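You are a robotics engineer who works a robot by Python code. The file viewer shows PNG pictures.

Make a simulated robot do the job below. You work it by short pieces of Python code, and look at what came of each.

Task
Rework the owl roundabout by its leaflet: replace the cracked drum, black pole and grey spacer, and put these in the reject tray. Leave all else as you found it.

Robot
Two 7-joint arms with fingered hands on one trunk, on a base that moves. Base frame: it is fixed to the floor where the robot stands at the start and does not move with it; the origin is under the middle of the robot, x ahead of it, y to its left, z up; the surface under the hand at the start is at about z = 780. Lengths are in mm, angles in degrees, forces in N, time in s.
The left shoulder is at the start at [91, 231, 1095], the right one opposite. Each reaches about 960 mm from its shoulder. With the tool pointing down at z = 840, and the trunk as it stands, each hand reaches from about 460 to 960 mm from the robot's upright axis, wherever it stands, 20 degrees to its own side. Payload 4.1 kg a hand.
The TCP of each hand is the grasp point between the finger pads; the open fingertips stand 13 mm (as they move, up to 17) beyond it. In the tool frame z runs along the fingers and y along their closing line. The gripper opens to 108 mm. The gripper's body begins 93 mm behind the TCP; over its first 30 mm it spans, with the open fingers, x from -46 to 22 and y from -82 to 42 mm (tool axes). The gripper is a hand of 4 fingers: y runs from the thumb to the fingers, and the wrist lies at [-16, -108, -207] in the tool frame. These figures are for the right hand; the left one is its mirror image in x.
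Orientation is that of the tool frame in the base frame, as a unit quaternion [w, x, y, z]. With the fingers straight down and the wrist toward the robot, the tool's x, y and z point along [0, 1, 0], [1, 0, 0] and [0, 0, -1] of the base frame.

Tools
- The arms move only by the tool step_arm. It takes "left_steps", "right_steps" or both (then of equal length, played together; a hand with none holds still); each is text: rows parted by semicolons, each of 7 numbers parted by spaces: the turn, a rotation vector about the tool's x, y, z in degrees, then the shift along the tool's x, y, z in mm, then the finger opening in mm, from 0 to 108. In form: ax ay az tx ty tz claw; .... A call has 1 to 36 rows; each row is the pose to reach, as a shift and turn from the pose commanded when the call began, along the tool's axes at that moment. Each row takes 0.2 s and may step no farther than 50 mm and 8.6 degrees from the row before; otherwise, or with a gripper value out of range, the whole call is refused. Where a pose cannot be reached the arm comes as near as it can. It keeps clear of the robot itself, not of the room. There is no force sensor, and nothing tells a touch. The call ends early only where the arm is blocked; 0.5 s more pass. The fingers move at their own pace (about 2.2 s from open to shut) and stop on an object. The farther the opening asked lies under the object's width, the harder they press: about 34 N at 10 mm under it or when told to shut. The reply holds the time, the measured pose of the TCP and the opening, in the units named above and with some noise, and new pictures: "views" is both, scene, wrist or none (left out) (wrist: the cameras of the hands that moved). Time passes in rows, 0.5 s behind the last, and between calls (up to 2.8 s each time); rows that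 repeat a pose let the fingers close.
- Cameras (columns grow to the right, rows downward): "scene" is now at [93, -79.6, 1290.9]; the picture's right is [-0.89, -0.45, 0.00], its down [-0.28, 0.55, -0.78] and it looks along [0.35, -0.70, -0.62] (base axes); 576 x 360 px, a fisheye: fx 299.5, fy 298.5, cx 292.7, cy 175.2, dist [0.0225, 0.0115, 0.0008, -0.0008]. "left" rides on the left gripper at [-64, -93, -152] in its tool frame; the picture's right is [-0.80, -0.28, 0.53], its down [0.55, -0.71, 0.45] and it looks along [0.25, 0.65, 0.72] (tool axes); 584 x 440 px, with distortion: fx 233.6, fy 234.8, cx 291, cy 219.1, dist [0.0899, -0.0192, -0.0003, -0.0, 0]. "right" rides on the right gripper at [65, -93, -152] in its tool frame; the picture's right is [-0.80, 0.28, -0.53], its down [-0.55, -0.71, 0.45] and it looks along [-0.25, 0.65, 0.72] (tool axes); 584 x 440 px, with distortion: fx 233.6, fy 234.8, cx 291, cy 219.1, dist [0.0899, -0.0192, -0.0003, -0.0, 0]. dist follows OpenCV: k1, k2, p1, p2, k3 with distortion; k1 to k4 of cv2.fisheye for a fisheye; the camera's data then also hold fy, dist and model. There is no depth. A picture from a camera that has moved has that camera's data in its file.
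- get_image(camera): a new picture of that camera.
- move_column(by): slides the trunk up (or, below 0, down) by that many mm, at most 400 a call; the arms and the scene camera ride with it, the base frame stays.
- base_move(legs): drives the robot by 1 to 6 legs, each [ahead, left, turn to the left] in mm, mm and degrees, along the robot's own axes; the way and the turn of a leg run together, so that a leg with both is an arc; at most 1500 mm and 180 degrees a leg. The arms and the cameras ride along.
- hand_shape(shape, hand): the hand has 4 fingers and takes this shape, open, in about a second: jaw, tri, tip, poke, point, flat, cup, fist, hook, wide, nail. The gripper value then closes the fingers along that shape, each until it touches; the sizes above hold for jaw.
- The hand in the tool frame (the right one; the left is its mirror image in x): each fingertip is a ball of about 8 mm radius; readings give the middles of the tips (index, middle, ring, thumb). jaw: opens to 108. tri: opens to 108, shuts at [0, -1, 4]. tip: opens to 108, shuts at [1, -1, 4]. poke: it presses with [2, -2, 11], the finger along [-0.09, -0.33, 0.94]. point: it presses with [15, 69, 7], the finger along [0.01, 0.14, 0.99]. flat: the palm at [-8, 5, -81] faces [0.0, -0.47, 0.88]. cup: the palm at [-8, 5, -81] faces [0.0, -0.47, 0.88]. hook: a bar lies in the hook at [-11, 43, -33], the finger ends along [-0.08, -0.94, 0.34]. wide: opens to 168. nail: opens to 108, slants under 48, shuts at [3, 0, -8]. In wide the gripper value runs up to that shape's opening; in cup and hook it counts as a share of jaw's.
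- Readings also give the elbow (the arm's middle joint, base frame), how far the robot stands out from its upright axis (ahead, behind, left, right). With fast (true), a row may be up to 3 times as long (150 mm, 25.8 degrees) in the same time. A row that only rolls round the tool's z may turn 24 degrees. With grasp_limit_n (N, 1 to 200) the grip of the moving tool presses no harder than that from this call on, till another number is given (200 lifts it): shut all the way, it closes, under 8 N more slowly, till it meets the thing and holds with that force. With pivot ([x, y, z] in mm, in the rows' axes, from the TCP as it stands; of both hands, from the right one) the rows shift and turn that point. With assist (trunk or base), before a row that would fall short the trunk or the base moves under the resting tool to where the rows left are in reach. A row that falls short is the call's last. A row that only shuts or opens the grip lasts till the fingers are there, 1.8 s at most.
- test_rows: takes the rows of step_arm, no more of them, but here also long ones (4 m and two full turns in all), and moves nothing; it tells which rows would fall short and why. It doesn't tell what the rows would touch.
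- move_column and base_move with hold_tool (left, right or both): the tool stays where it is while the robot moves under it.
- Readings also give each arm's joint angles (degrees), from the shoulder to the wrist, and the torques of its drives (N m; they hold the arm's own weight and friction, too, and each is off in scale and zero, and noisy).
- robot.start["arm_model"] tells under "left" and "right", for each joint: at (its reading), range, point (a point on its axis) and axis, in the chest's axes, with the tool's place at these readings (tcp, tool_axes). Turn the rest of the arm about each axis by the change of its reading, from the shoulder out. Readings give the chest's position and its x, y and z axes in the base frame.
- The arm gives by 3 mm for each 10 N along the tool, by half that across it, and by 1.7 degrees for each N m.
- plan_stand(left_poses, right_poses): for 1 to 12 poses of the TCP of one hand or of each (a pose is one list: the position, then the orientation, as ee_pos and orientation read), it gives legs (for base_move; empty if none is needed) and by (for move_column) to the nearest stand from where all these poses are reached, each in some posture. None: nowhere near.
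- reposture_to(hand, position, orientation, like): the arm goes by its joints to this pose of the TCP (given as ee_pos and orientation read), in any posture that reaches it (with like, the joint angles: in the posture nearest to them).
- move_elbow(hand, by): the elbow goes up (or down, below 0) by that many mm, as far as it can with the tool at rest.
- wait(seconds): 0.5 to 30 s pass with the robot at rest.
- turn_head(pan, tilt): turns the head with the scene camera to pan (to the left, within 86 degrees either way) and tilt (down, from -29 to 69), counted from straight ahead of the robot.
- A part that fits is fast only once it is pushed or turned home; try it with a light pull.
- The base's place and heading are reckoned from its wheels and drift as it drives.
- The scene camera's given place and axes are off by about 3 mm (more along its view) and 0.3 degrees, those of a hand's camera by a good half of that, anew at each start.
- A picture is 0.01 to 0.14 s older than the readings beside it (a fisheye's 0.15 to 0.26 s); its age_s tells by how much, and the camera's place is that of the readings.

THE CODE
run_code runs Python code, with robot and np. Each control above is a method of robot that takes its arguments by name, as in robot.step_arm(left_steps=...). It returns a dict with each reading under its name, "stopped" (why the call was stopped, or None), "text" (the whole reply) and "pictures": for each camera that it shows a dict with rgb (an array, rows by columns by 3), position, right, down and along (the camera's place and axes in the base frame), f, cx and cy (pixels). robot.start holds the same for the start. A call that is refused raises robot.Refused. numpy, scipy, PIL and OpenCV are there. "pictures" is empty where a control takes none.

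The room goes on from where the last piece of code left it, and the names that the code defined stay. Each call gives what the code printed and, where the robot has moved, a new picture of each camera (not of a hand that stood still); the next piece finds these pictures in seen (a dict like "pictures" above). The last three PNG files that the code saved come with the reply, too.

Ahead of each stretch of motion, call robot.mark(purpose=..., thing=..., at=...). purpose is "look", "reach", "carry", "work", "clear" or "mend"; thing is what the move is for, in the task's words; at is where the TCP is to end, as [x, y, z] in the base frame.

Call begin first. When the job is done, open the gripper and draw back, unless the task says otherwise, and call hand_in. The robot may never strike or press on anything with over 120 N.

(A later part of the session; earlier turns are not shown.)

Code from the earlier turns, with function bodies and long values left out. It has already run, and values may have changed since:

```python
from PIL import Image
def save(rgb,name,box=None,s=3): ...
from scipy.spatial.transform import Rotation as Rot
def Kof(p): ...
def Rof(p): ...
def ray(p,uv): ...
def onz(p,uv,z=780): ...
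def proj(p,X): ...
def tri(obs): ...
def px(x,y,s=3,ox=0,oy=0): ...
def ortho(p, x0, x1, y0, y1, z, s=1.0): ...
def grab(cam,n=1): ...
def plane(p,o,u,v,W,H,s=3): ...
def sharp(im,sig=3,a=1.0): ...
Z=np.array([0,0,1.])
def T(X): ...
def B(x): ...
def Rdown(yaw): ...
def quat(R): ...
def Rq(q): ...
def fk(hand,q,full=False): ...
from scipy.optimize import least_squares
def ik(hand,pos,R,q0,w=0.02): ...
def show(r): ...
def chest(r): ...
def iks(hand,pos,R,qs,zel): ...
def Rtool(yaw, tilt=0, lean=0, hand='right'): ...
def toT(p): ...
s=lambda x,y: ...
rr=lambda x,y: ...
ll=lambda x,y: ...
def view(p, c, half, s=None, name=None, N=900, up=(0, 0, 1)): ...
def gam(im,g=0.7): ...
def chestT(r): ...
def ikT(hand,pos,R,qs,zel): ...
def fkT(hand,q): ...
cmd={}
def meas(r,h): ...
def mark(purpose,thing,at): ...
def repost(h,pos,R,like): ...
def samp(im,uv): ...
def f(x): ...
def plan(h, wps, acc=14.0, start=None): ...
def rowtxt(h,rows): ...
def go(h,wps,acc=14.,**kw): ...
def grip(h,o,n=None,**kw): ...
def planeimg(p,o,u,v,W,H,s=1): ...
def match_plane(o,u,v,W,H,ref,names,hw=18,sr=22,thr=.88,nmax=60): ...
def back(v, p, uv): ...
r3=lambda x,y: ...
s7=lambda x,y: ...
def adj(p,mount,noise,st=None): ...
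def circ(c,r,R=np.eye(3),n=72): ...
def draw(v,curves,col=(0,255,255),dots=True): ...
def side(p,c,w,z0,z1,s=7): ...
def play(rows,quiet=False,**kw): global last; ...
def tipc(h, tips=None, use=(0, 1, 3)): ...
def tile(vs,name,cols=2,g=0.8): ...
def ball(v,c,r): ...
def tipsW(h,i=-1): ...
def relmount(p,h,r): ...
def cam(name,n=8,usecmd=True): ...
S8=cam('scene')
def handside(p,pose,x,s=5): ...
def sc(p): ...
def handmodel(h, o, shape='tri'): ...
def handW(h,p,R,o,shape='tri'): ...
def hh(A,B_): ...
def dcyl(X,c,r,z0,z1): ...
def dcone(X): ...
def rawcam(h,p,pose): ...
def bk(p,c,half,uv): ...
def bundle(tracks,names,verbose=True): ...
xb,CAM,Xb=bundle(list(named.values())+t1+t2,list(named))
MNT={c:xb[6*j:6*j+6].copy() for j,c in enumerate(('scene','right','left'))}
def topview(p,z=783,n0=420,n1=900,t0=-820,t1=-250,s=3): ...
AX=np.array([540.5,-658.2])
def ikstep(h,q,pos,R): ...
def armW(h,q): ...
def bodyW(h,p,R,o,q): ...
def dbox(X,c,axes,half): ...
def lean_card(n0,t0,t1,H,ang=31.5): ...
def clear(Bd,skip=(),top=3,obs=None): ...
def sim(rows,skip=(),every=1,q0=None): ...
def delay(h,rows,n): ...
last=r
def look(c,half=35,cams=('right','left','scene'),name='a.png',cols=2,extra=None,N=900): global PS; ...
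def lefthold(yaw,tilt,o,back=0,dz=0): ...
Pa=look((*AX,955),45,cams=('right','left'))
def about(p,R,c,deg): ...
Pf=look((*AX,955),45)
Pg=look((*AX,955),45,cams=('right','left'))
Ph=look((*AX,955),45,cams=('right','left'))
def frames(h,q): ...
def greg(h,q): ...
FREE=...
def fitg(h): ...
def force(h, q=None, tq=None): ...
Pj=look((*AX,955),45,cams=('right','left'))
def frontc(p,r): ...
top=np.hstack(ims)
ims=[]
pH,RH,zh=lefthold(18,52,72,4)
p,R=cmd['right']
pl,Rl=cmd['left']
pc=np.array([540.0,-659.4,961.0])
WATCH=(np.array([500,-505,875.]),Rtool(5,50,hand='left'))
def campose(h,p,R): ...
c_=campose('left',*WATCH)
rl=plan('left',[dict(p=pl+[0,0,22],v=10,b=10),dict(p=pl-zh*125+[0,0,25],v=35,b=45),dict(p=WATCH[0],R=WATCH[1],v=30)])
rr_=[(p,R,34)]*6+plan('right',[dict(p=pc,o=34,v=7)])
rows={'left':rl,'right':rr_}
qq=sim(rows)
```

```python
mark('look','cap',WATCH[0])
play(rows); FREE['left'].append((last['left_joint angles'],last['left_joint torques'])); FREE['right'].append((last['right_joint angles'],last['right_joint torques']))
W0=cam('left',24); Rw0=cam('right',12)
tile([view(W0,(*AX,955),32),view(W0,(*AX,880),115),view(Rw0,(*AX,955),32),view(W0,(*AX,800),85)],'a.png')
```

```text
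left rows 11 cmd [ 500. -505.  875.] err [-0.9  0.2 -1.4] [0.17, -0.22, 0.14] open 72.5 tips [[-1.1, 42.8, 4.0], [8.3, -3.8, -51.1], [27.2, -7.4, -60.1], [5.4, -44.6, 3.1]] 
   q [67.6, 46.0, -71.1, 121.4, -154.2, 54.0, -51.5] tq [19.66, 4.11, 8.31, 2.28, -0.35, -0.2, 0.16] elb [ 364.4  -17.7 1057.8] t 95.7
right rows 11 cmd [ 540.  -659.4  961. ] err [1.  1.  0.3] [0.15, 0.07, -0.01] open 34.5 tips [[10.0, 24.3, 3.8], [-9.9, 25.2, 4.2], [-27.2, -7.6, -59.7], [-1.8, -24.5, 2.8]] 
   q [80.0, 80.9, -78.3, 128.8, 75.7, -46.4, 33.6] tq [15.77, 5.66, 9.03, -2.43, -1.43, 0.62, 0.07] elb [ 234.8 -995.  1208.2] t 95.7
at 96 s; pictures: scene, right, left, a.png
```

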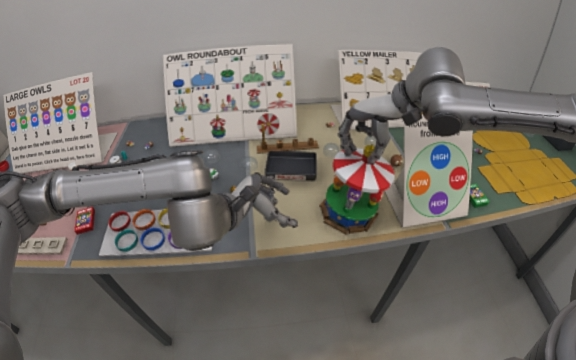

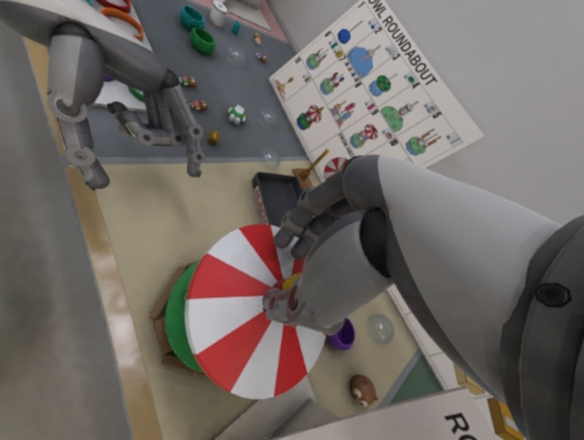

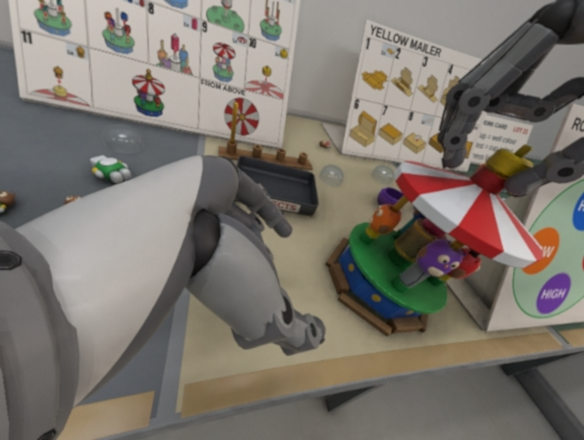

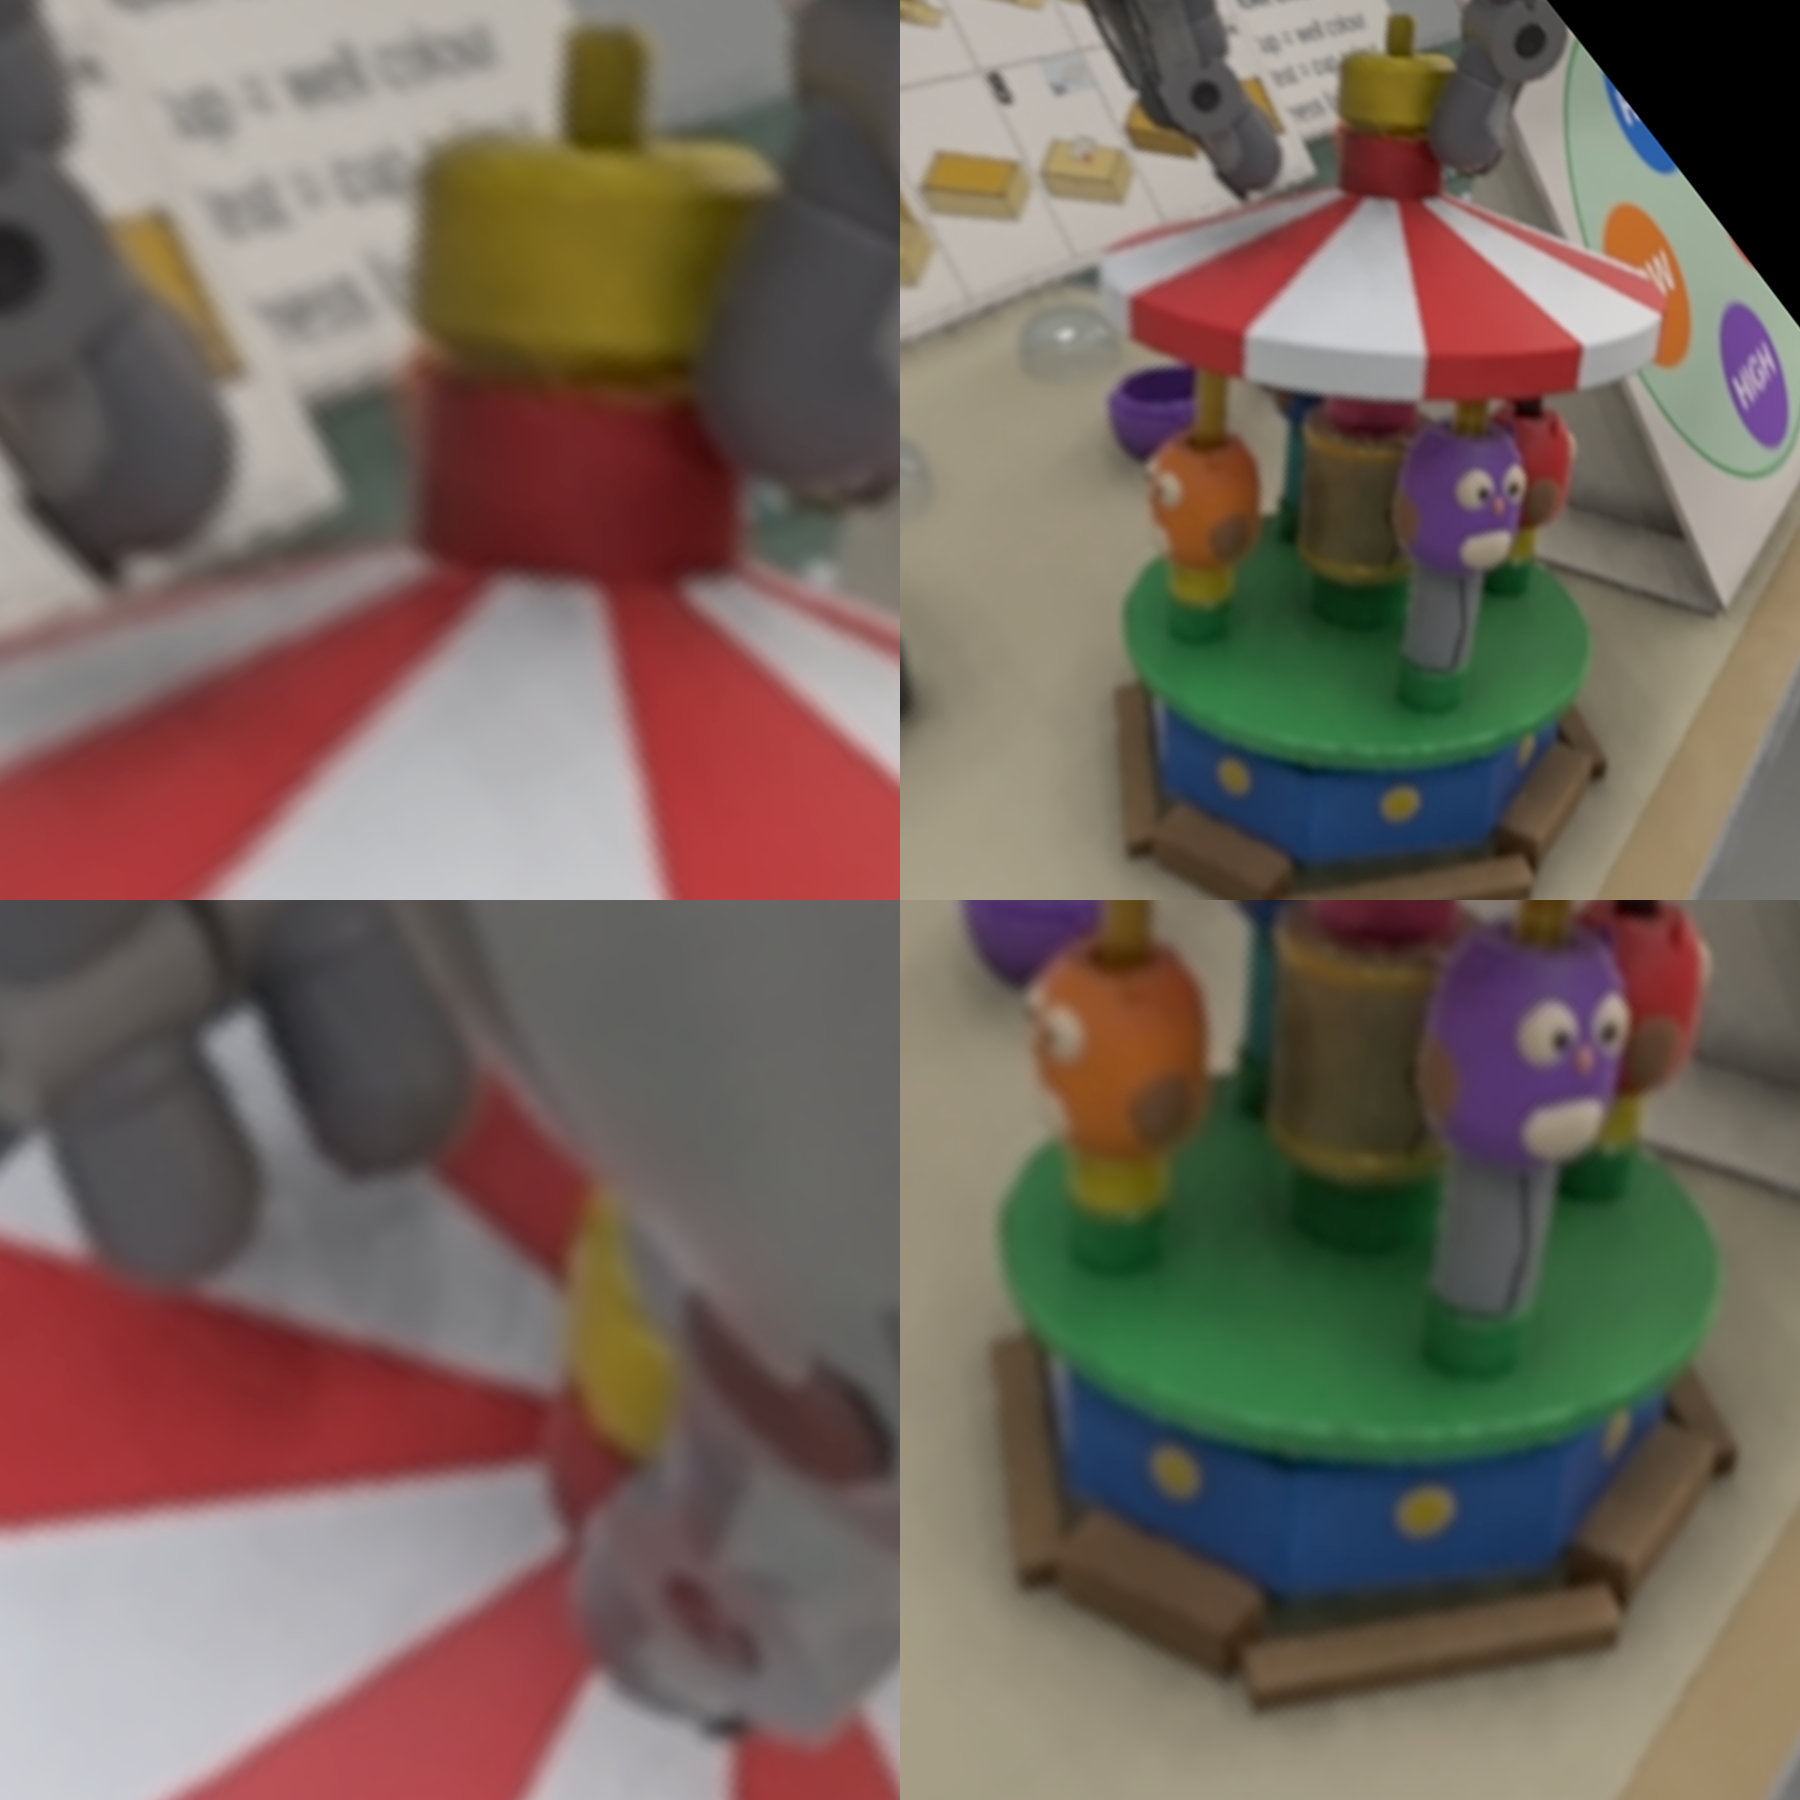

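```python
for h in FREE: FREE[h].pop()
print(force('right'),force('left'))
Sw0=cam('scene',16)
def toyframe(c0,tilt,head):
    # base centre on its underside, lean (deg) toward heading
    a=np.radians(head); return np.array(c0,float),Rot.from_rotvec(np.radians(tilt)*np.array([-np.sin(a),np.cos(a),0])).as_matrix()
def toycurves(o,R):
    cs=[circ(o+R@[0,0,z-781],r,R,n) for z,r,n in ((821,65,60),(917,68.5,60),(938,12,20),(952,13.3,20),(966,13.3,20),(975,3.2,8))]
    a=np.radians(22.5+45*np.arange(9)); 
    for z in (781,812):
        V=np.c_[63*np.cos(a),63*np.sin(a),np.full(9,z-781)]
        cs.append(np.vstack([np.linspace(V[i],V[i+1],6) for i in range(8)])@R.T+o)
    return cs
o,R=toyframe((540.5,-657,787.5),6,-92)
tile([draw(view(p,(*AX,875),125),toycurves(o,R)) for p in (W0,Sw0,Rw0)]+[draw(view(sc(S8),(*AX,875),125),toycurves(np.array([*AX,781]),np.eye(3)))],'a.png')
```

```text
([-1.6, -0.9, 1.9], [0.7, 0.4, 0.8]) ([-0.6, 0.4, 0.8], [0.6, 0.9, 0.9])
at 96 s; pictures: a.png
```

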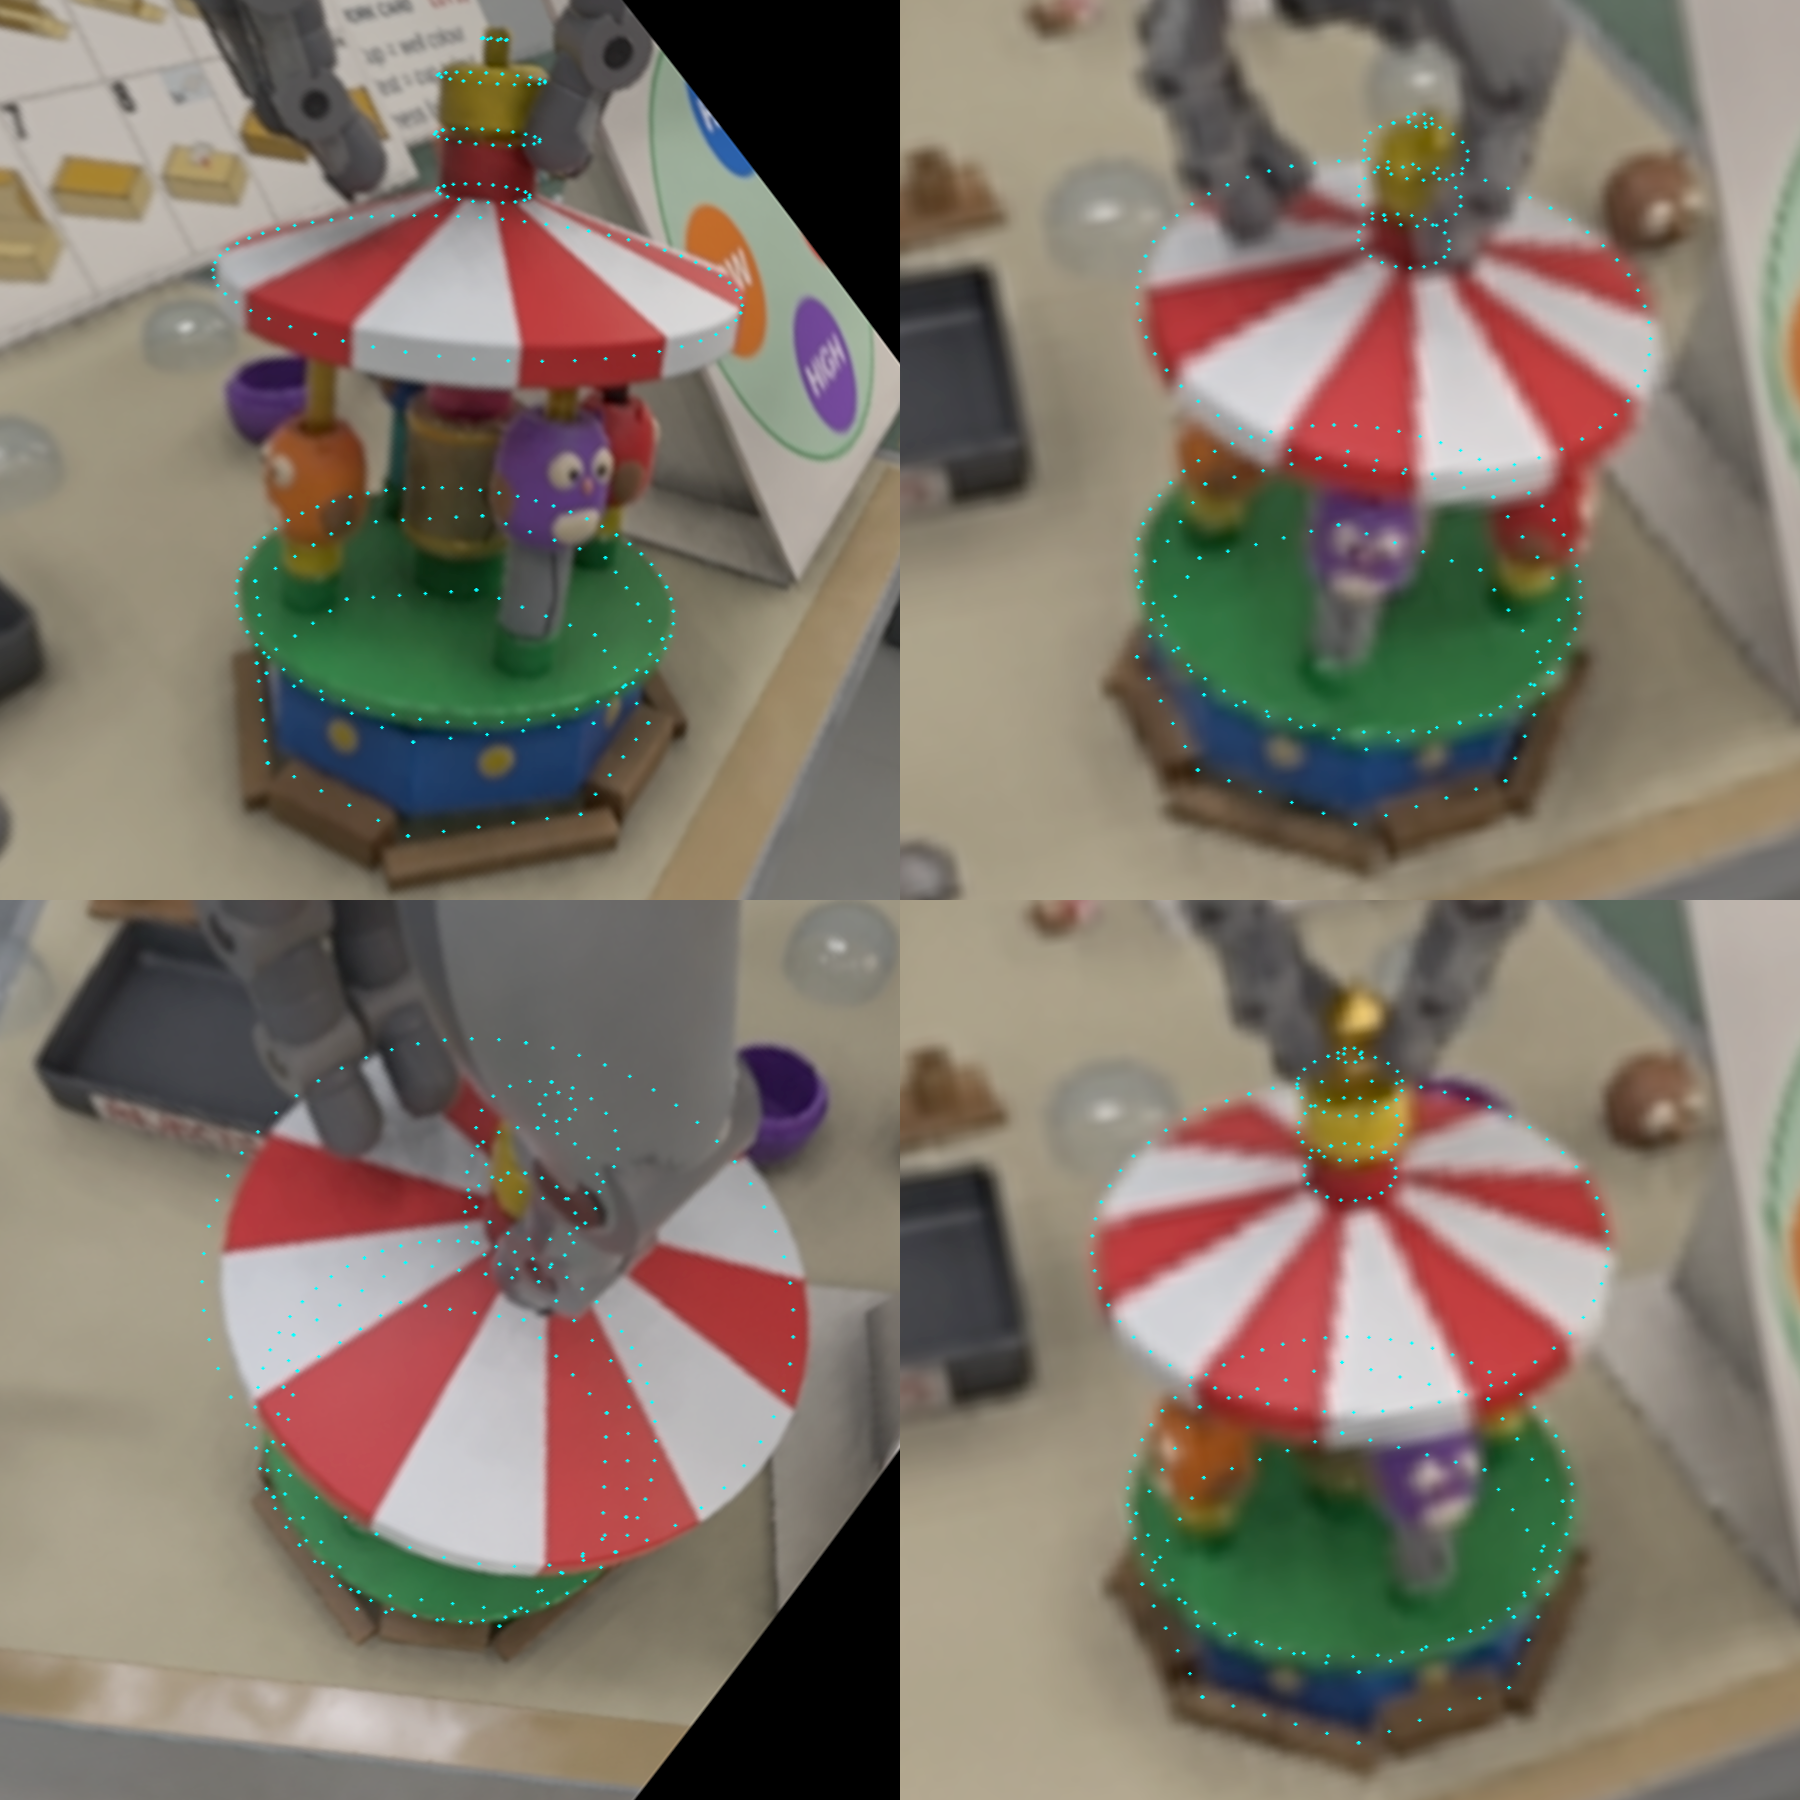

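```python
vW,vS,vR=[view(p,(*AX,875),125) for p in (W0,Sw0,Rw0)]
obs=[(vW,u) for u in [(247,291),(355,329),(521,346),(666,337)]]+[(vR,u) for u in [(275,237),(222,352),(256,503),(375,620),(546,660),(699,620),(794,508),(806,380),(747,255)]]+[(vS,u) for u in [(248,292),(282,378),(389,447),(518,473),(651,452)]]
def f(x):
    R=Rot.from_rotvec(np.radians([x[3],x[4],0])).as_matrix(); a=np.radians(x[5]+30*np.arange(12)); X=np.c_[68.5*np.cos(a),68.5*np.sin(a),0*a]@R.T+x[:3]; o=[]
    for p,u in obs:
        d=proj(p,X)-u; o+=list(d[np.argmin((d**2).sum(1))]*(.4 if p is vS else 1))
    return np.array(o)
b=min((least_squares(f,[540,-675,923,7,0,ph_]) for ph_ in (0,10,20)),key=lambda s:s.cost); print(b.x,np.abs(b.fun).max())
print('dots',tri([(vW,(496,761)),(vS,(385,750))]),tri([(vW,(611,712)),(vS,(533,755))]))
print('stud',tri([(vW,(497,30)),(vS,(522,122))]))
v8=view(sc(S8),(*AX,875),125); v0=view(CAM['S0'],(*AX,875),125)
tile([v8,v0,view(W0,(540,-600,795),40),view(Sw0,(540,-600,795),40)],'a.png')
```

```text
[ 541.  -675.6  922.7    6.7    0.     7.3] 5.981266110570892
dots (array([ 501.7, -620.5,  808.6]), [[1.3, 3.6], [0.3, -3.5]]) (array([ 485.9, -659.1,  803.8]), [[0.8, 2.0], [0.1, -2.1]])
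stud (array([ 537.8, -676.5,  982.1]), [[2.3, 2.5], [-1.7, -2.7]])
at 96 s; pictures: a.png
```

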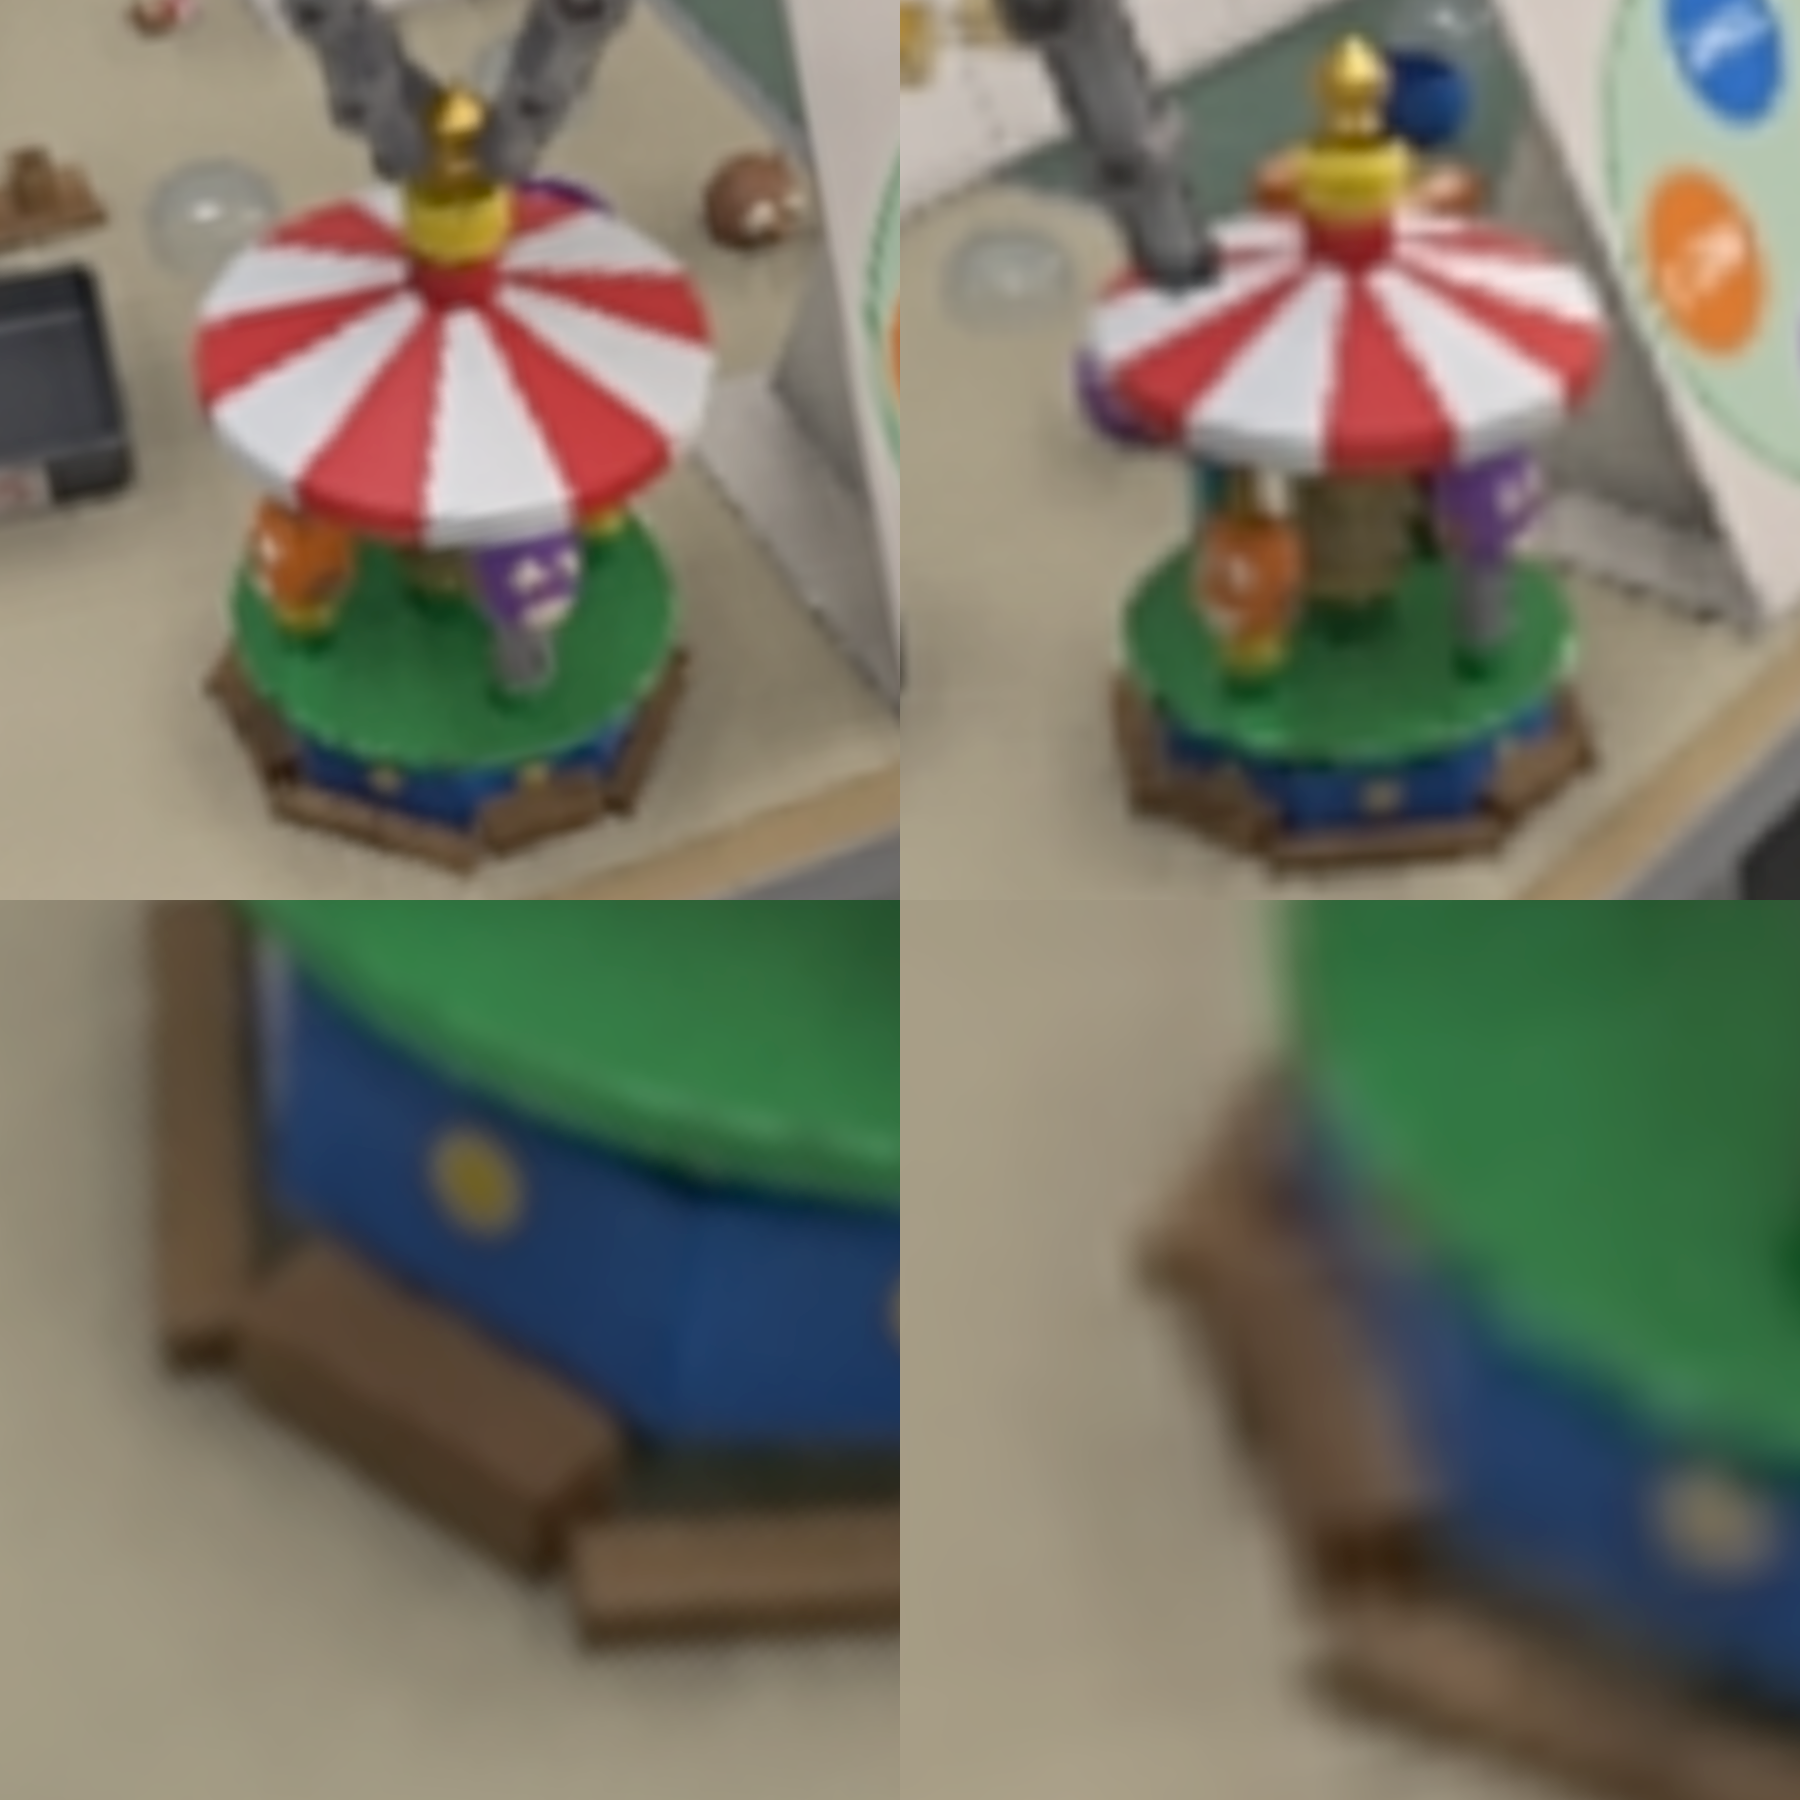

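```python
PL=cam('left'); PR=cam('right'); PSc=cam('scene')
v1=view(PL,(540,-670,885),125); v2=view(PR,(540,-676,945),70); v3=view(PSc,(540,-670,885),140); v4=view(PL,(540,-676,960),50)
tile([v1,v2,v3,v4],'a.png',2)
print(last['right_fingertips'], tipc('right'), force('right'))
```

```text
[[10.0, 24.3, 3.8], [-9.9, 25.2, 4.2], [-27.2, -7.6, -59.7], [-1.8, -24.5, 2.8]] (array([ 1.5, -0. ]), np.float64(17.64945180623144), np.float64(-3.6)) ([-1.6, -0.9, 1.9], [0.7, 0.4, 0.8])
at 96 s; pictures: a.png
```

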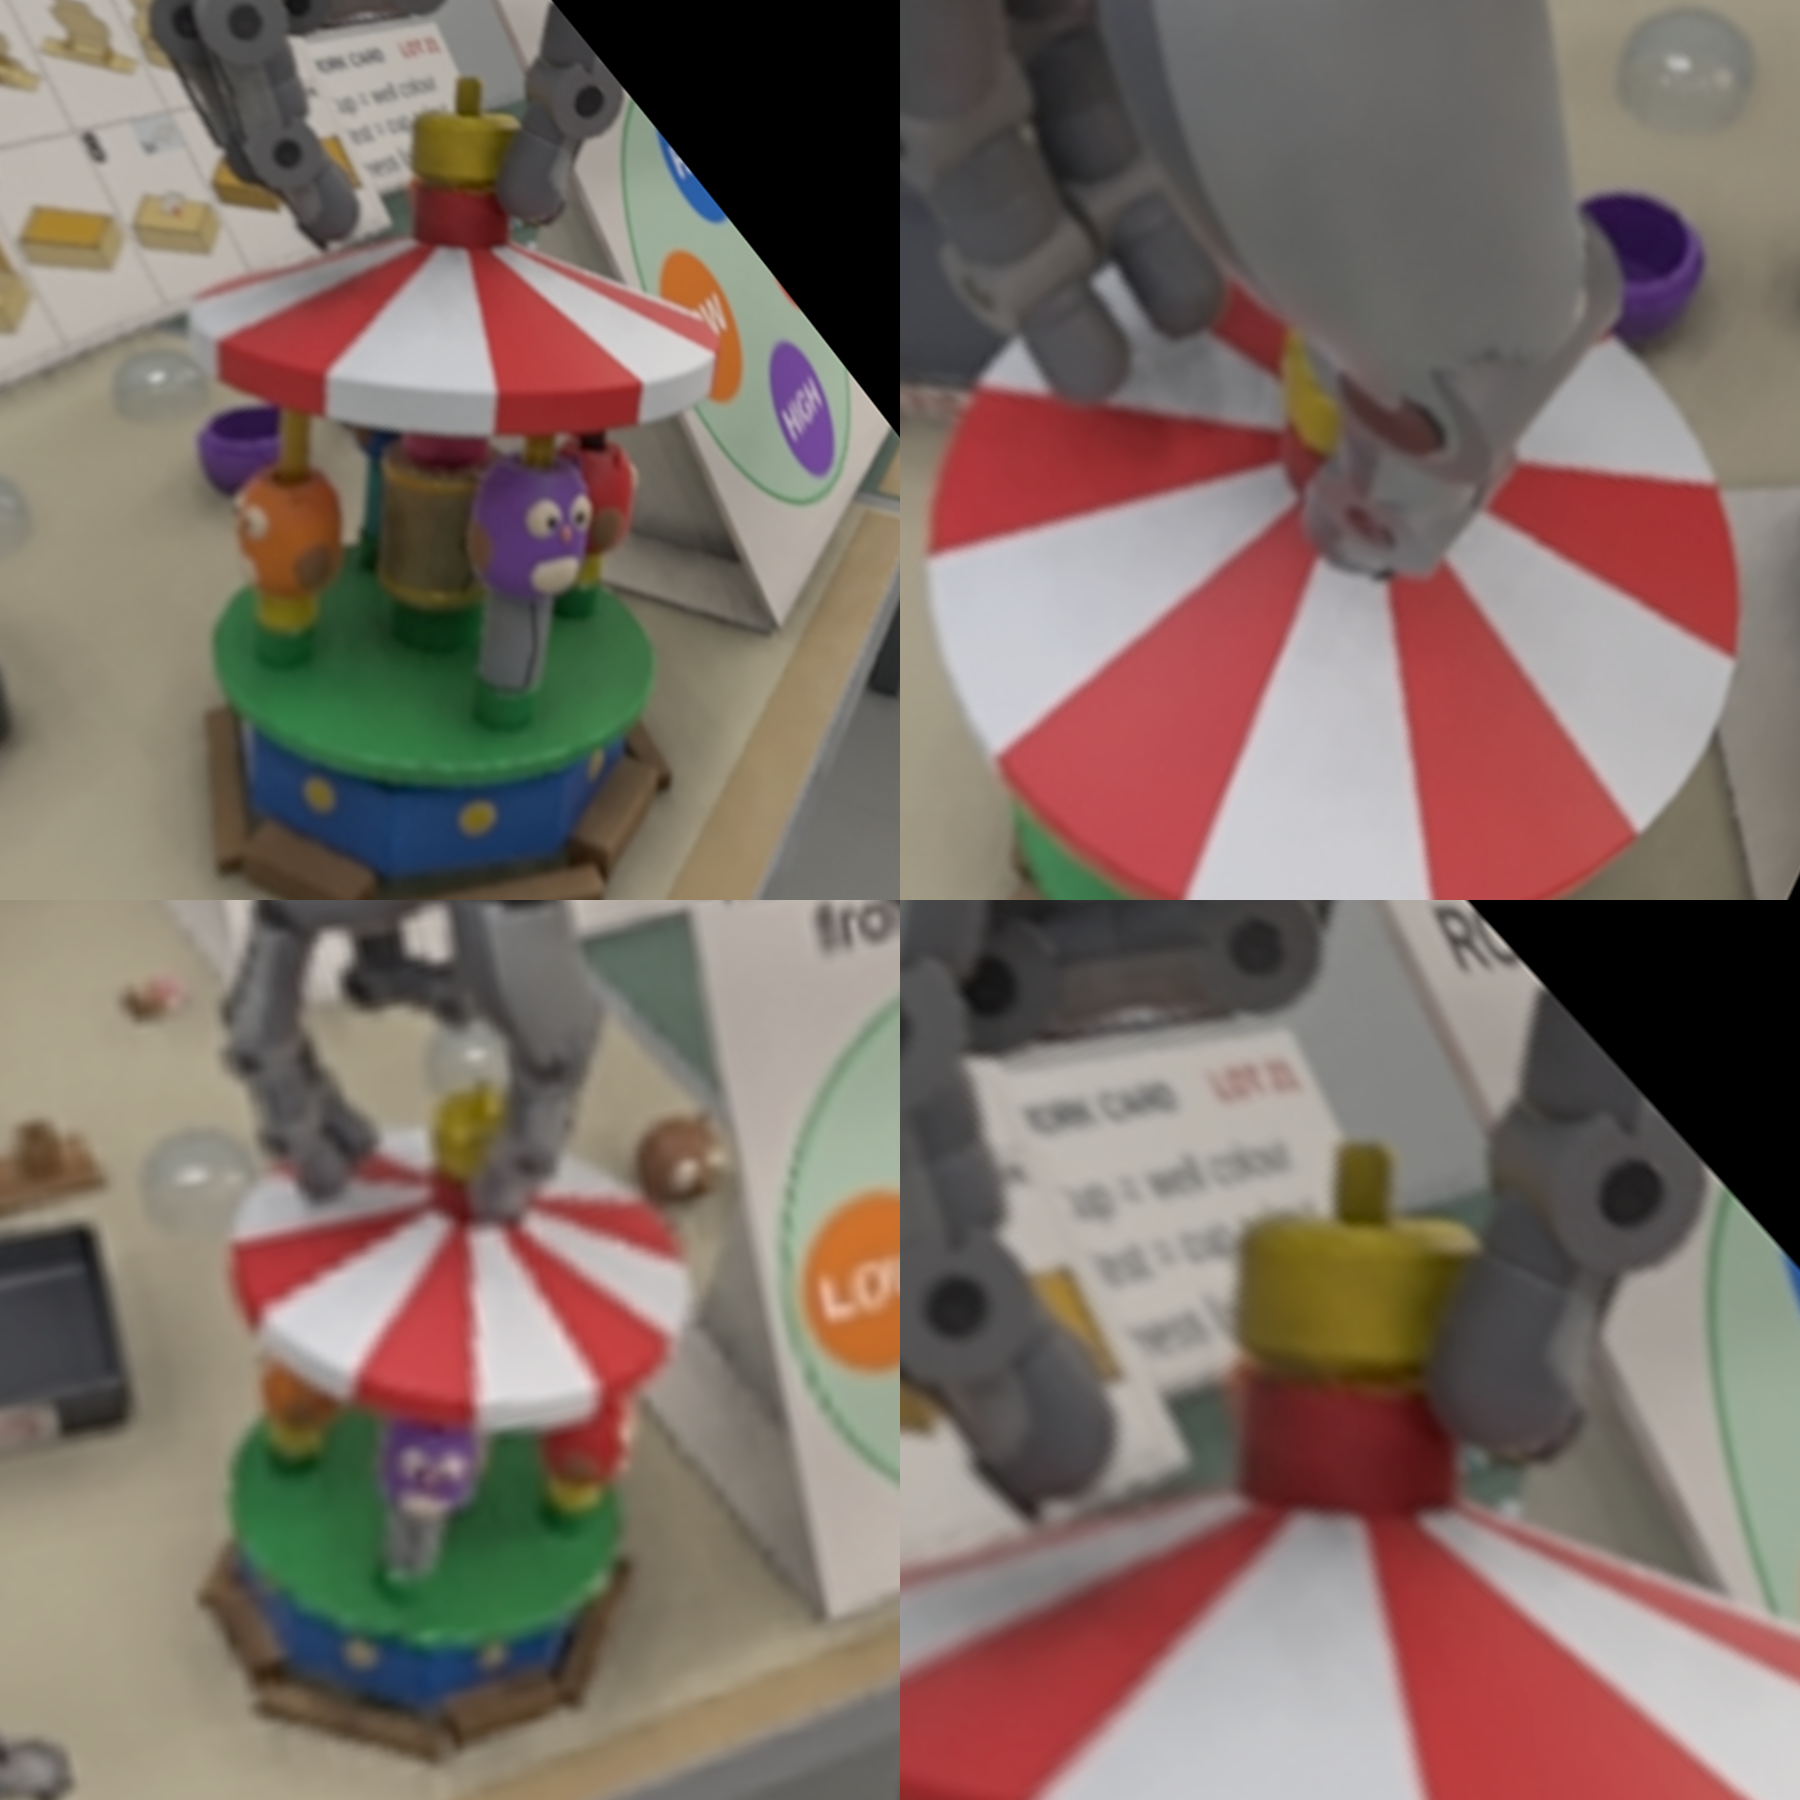

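```python
X,res=tri([(v4,(463,247)),(v3,(487,195))]); print(X,res)
Qt=Rot.from_euler('x',6.7,degrees=True).as_matrix()
piv=np.array([540.5,-718.2,781.])
def tilted(X,deg=6.7,sh=(0,1.0,0)):
    Q=Rot.from_euler('x',deg,degrees=True).as_matrix(); return piv+Q@(np.array(X,float)-piv)+np.array(sh)
print(tilted((540.5,-658.2,975)), tilted((540.5,-658.2,917)))
o=tilted((540.5,-658.2,781))
cs=toycurves(o,Qt)
vb=view(PL,(540,-650,800),75); vs=view(PSc,(540,-655,800),90)
tile([draw(v4,cs),draw(v3,cs),draw(vb,cs),vs],'a.png',2)
```

```text
[ 538.8 -679.9  980.8] [[13.8, 13.2], [-4.1, -6.3]]
[ 540.5 -680.2  980.7] [ 540.5 -673.5  923.1]
at 96 s; pictures: a.png
```

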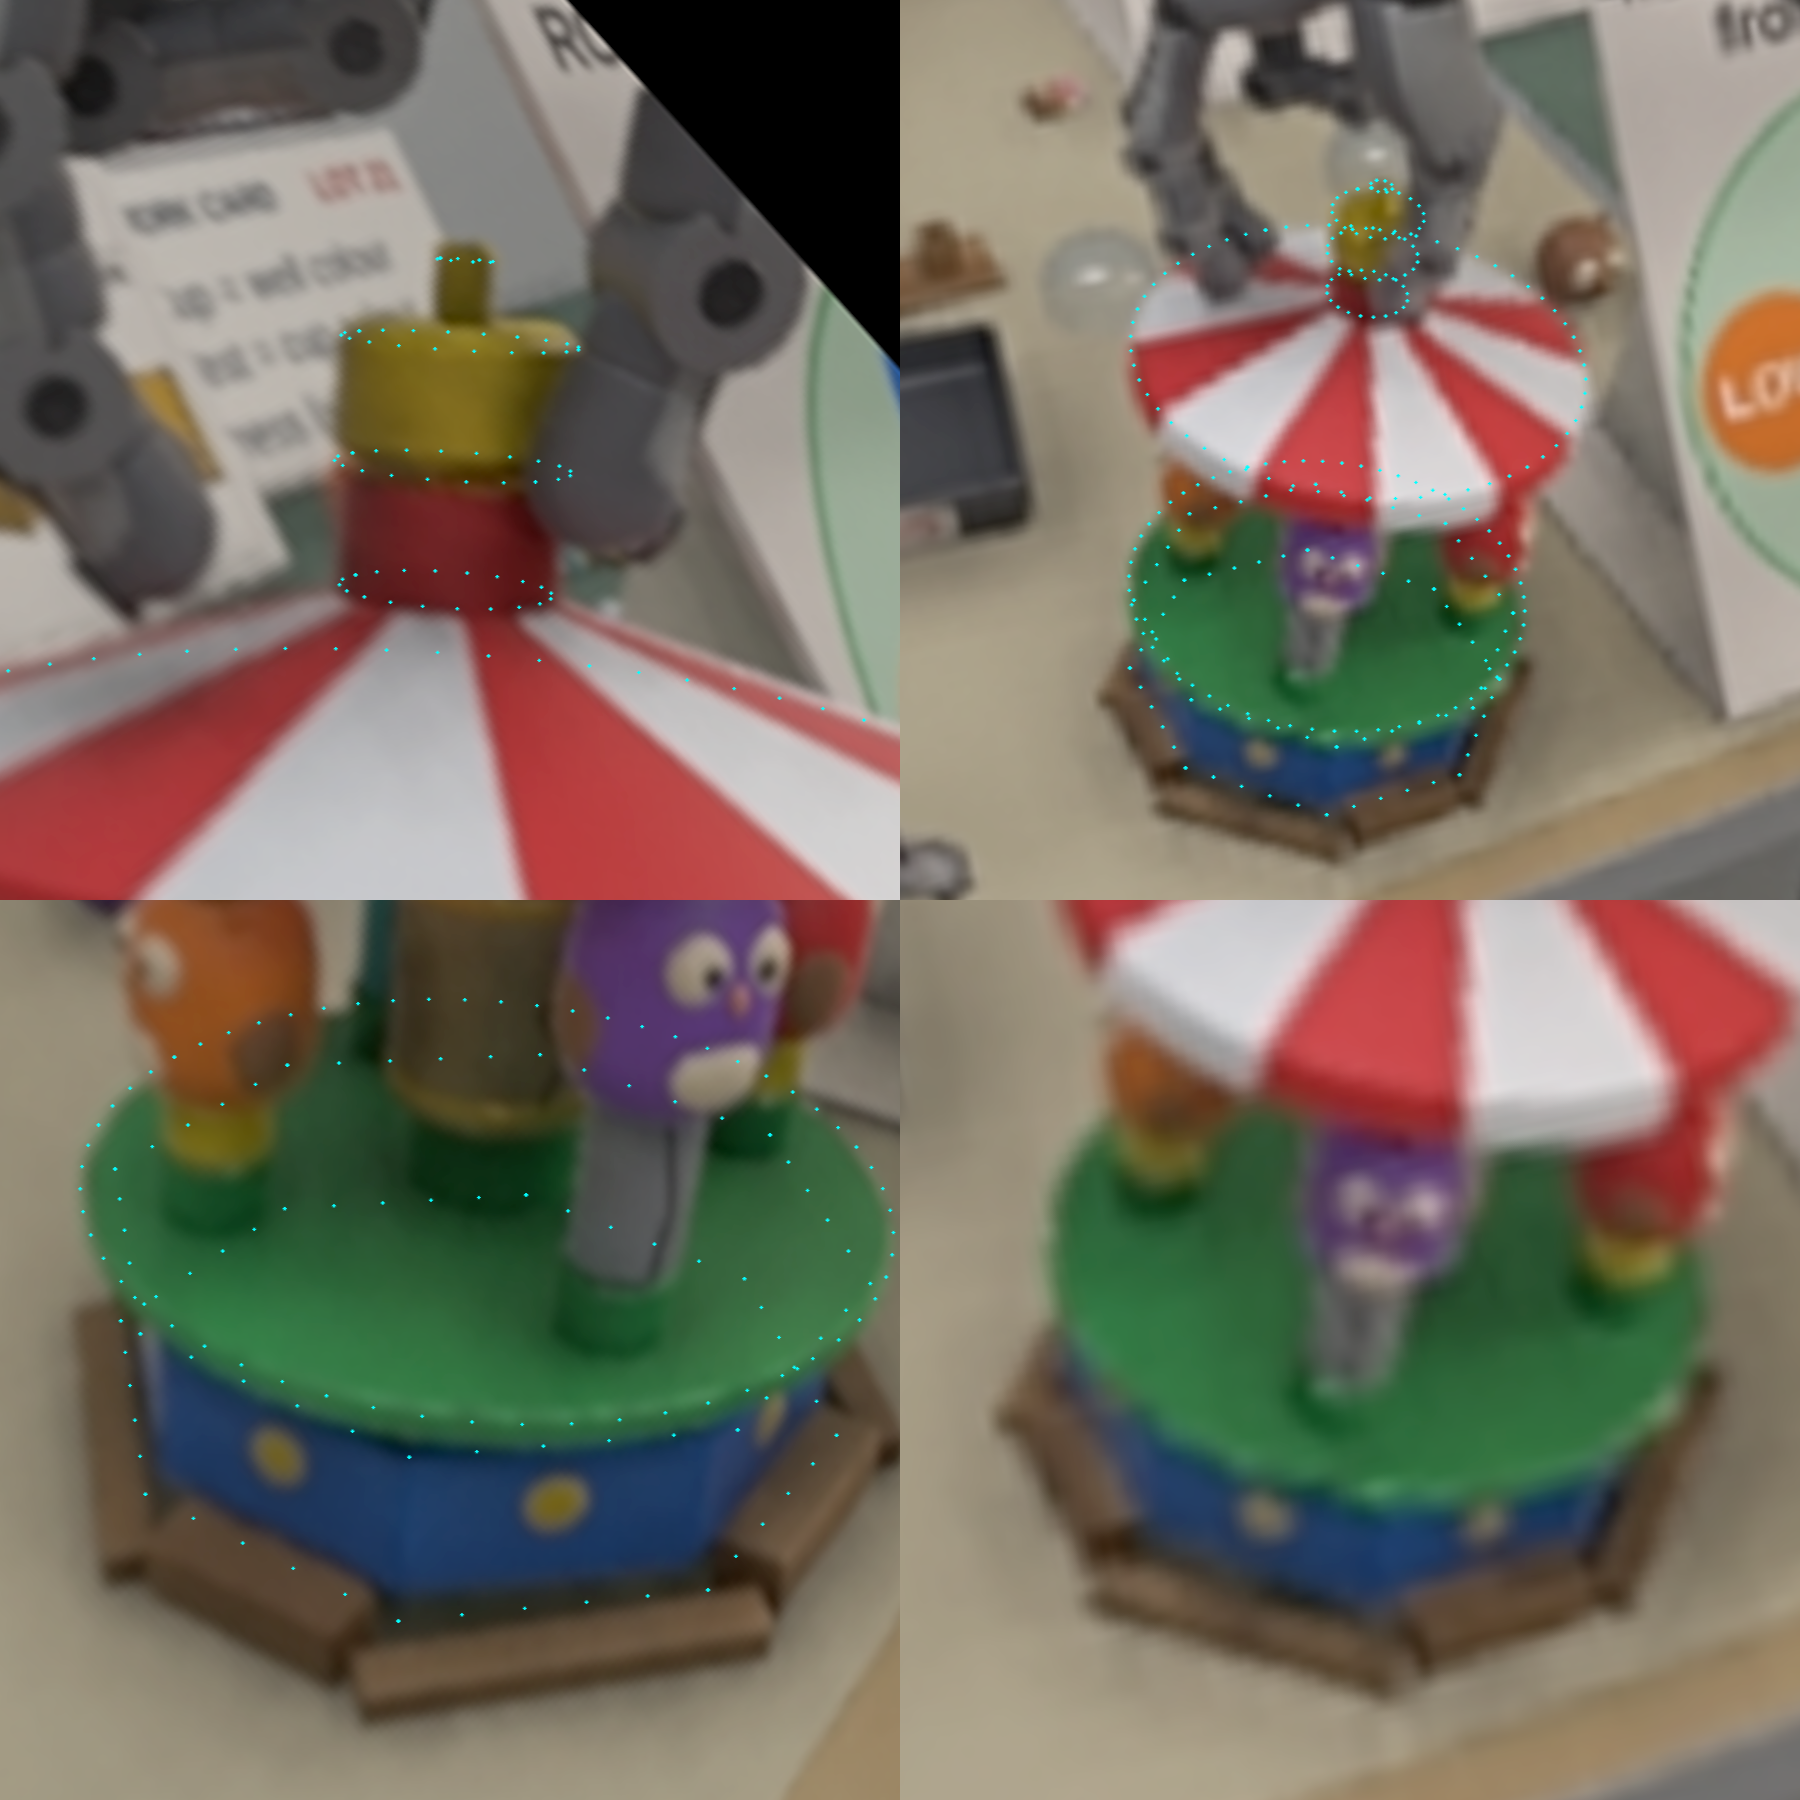

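```python
Pg=np.array([539.6,-659.0,961.]); Rg=Rtool(40)
p1=tilted(Pg); print(p1)
mark('mend','the roundabout, leaning in its nest',p1)
rows=plan('right',[dict(p=cmd['right'][0]+[-1.5,-2,4],o=44,v=6,b=3),dict(p=p1,R=Qt@Rg,v=9)],acc=6)
print(len(rows))
play({'right':rows},grasp_limit_n=16)
print(force('right'))
grip('right',0,16)
print(last['right_fingertips'],tipc('right'),force('right'))
PL1=cam('left'); PS1=cam('scene')
tile([draw(view(PL1,(540,-676,960),50),cs),draw(view(PS1,(540,-670,885),140),cs),draw(view(PL1,(540,-650,800),75),cs),view(PL1,(540,-670,885),125)],'a.png',2)
```

```text
[ 539.6 -679.4  966.7]
7
right rows 7 cmd [ 539.6 -679.4  966.7] err [0.1 0.4 0.1] [0.3, 0.24, 0.3] open 41.9 tips [[9.5, 28.5, 3.7], [-8.8, 29.6, 4.3], [-27.2, -7.6, -59.7], [-1.8, -30.8, 2.6]] 
   q [77.5, 85.4, -76.7, 127.3, 84.2, -39.0, 26.1] tq [15.28, 6.69, 9.29, -2.52, -1.34, 0.77, 0.1] elb [  207.9 -1011.9  1209.8] t 97.6
([-0.9, -0.2, 0.7], [0.8, 0.5, 0.8])
right rows 1 cmd [ 539.6 -679.4  966.7] err [ 0.4  0.6 -0.3] [0.19, 0.28, 0.31] open 20.0 tips [[9.0, 15.2, 4.6], [-9.0, 18.4, 3.9], [-26.9, -8.1, -62.2], [-0.9, -17.9, 3.4]] 
   q [77.5, 85.4, -76.7, 127.3, 84.1, -39.1, 26.2] tq [15.09, 7.27, 9.04, -2.17, -1.37, 0.65, 0.03] elb [  207.9 -1011.9  1209.8] t 99.1
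[[9.0, 15.2, 4.6], [-9.0, 18.4, 3.9], [-26.9, -8.1, -62.2], [-0.9, -17.9, 3.4]] (array([ 2.4, -1.3]), np.float64(10.70395448149701), np.float64(-3.5739181620311835)) ([-0.3, 0.2, 0.4], [0.8, 0.5, 0.8])
at 99 s; pictures: scene, right, a.png
```

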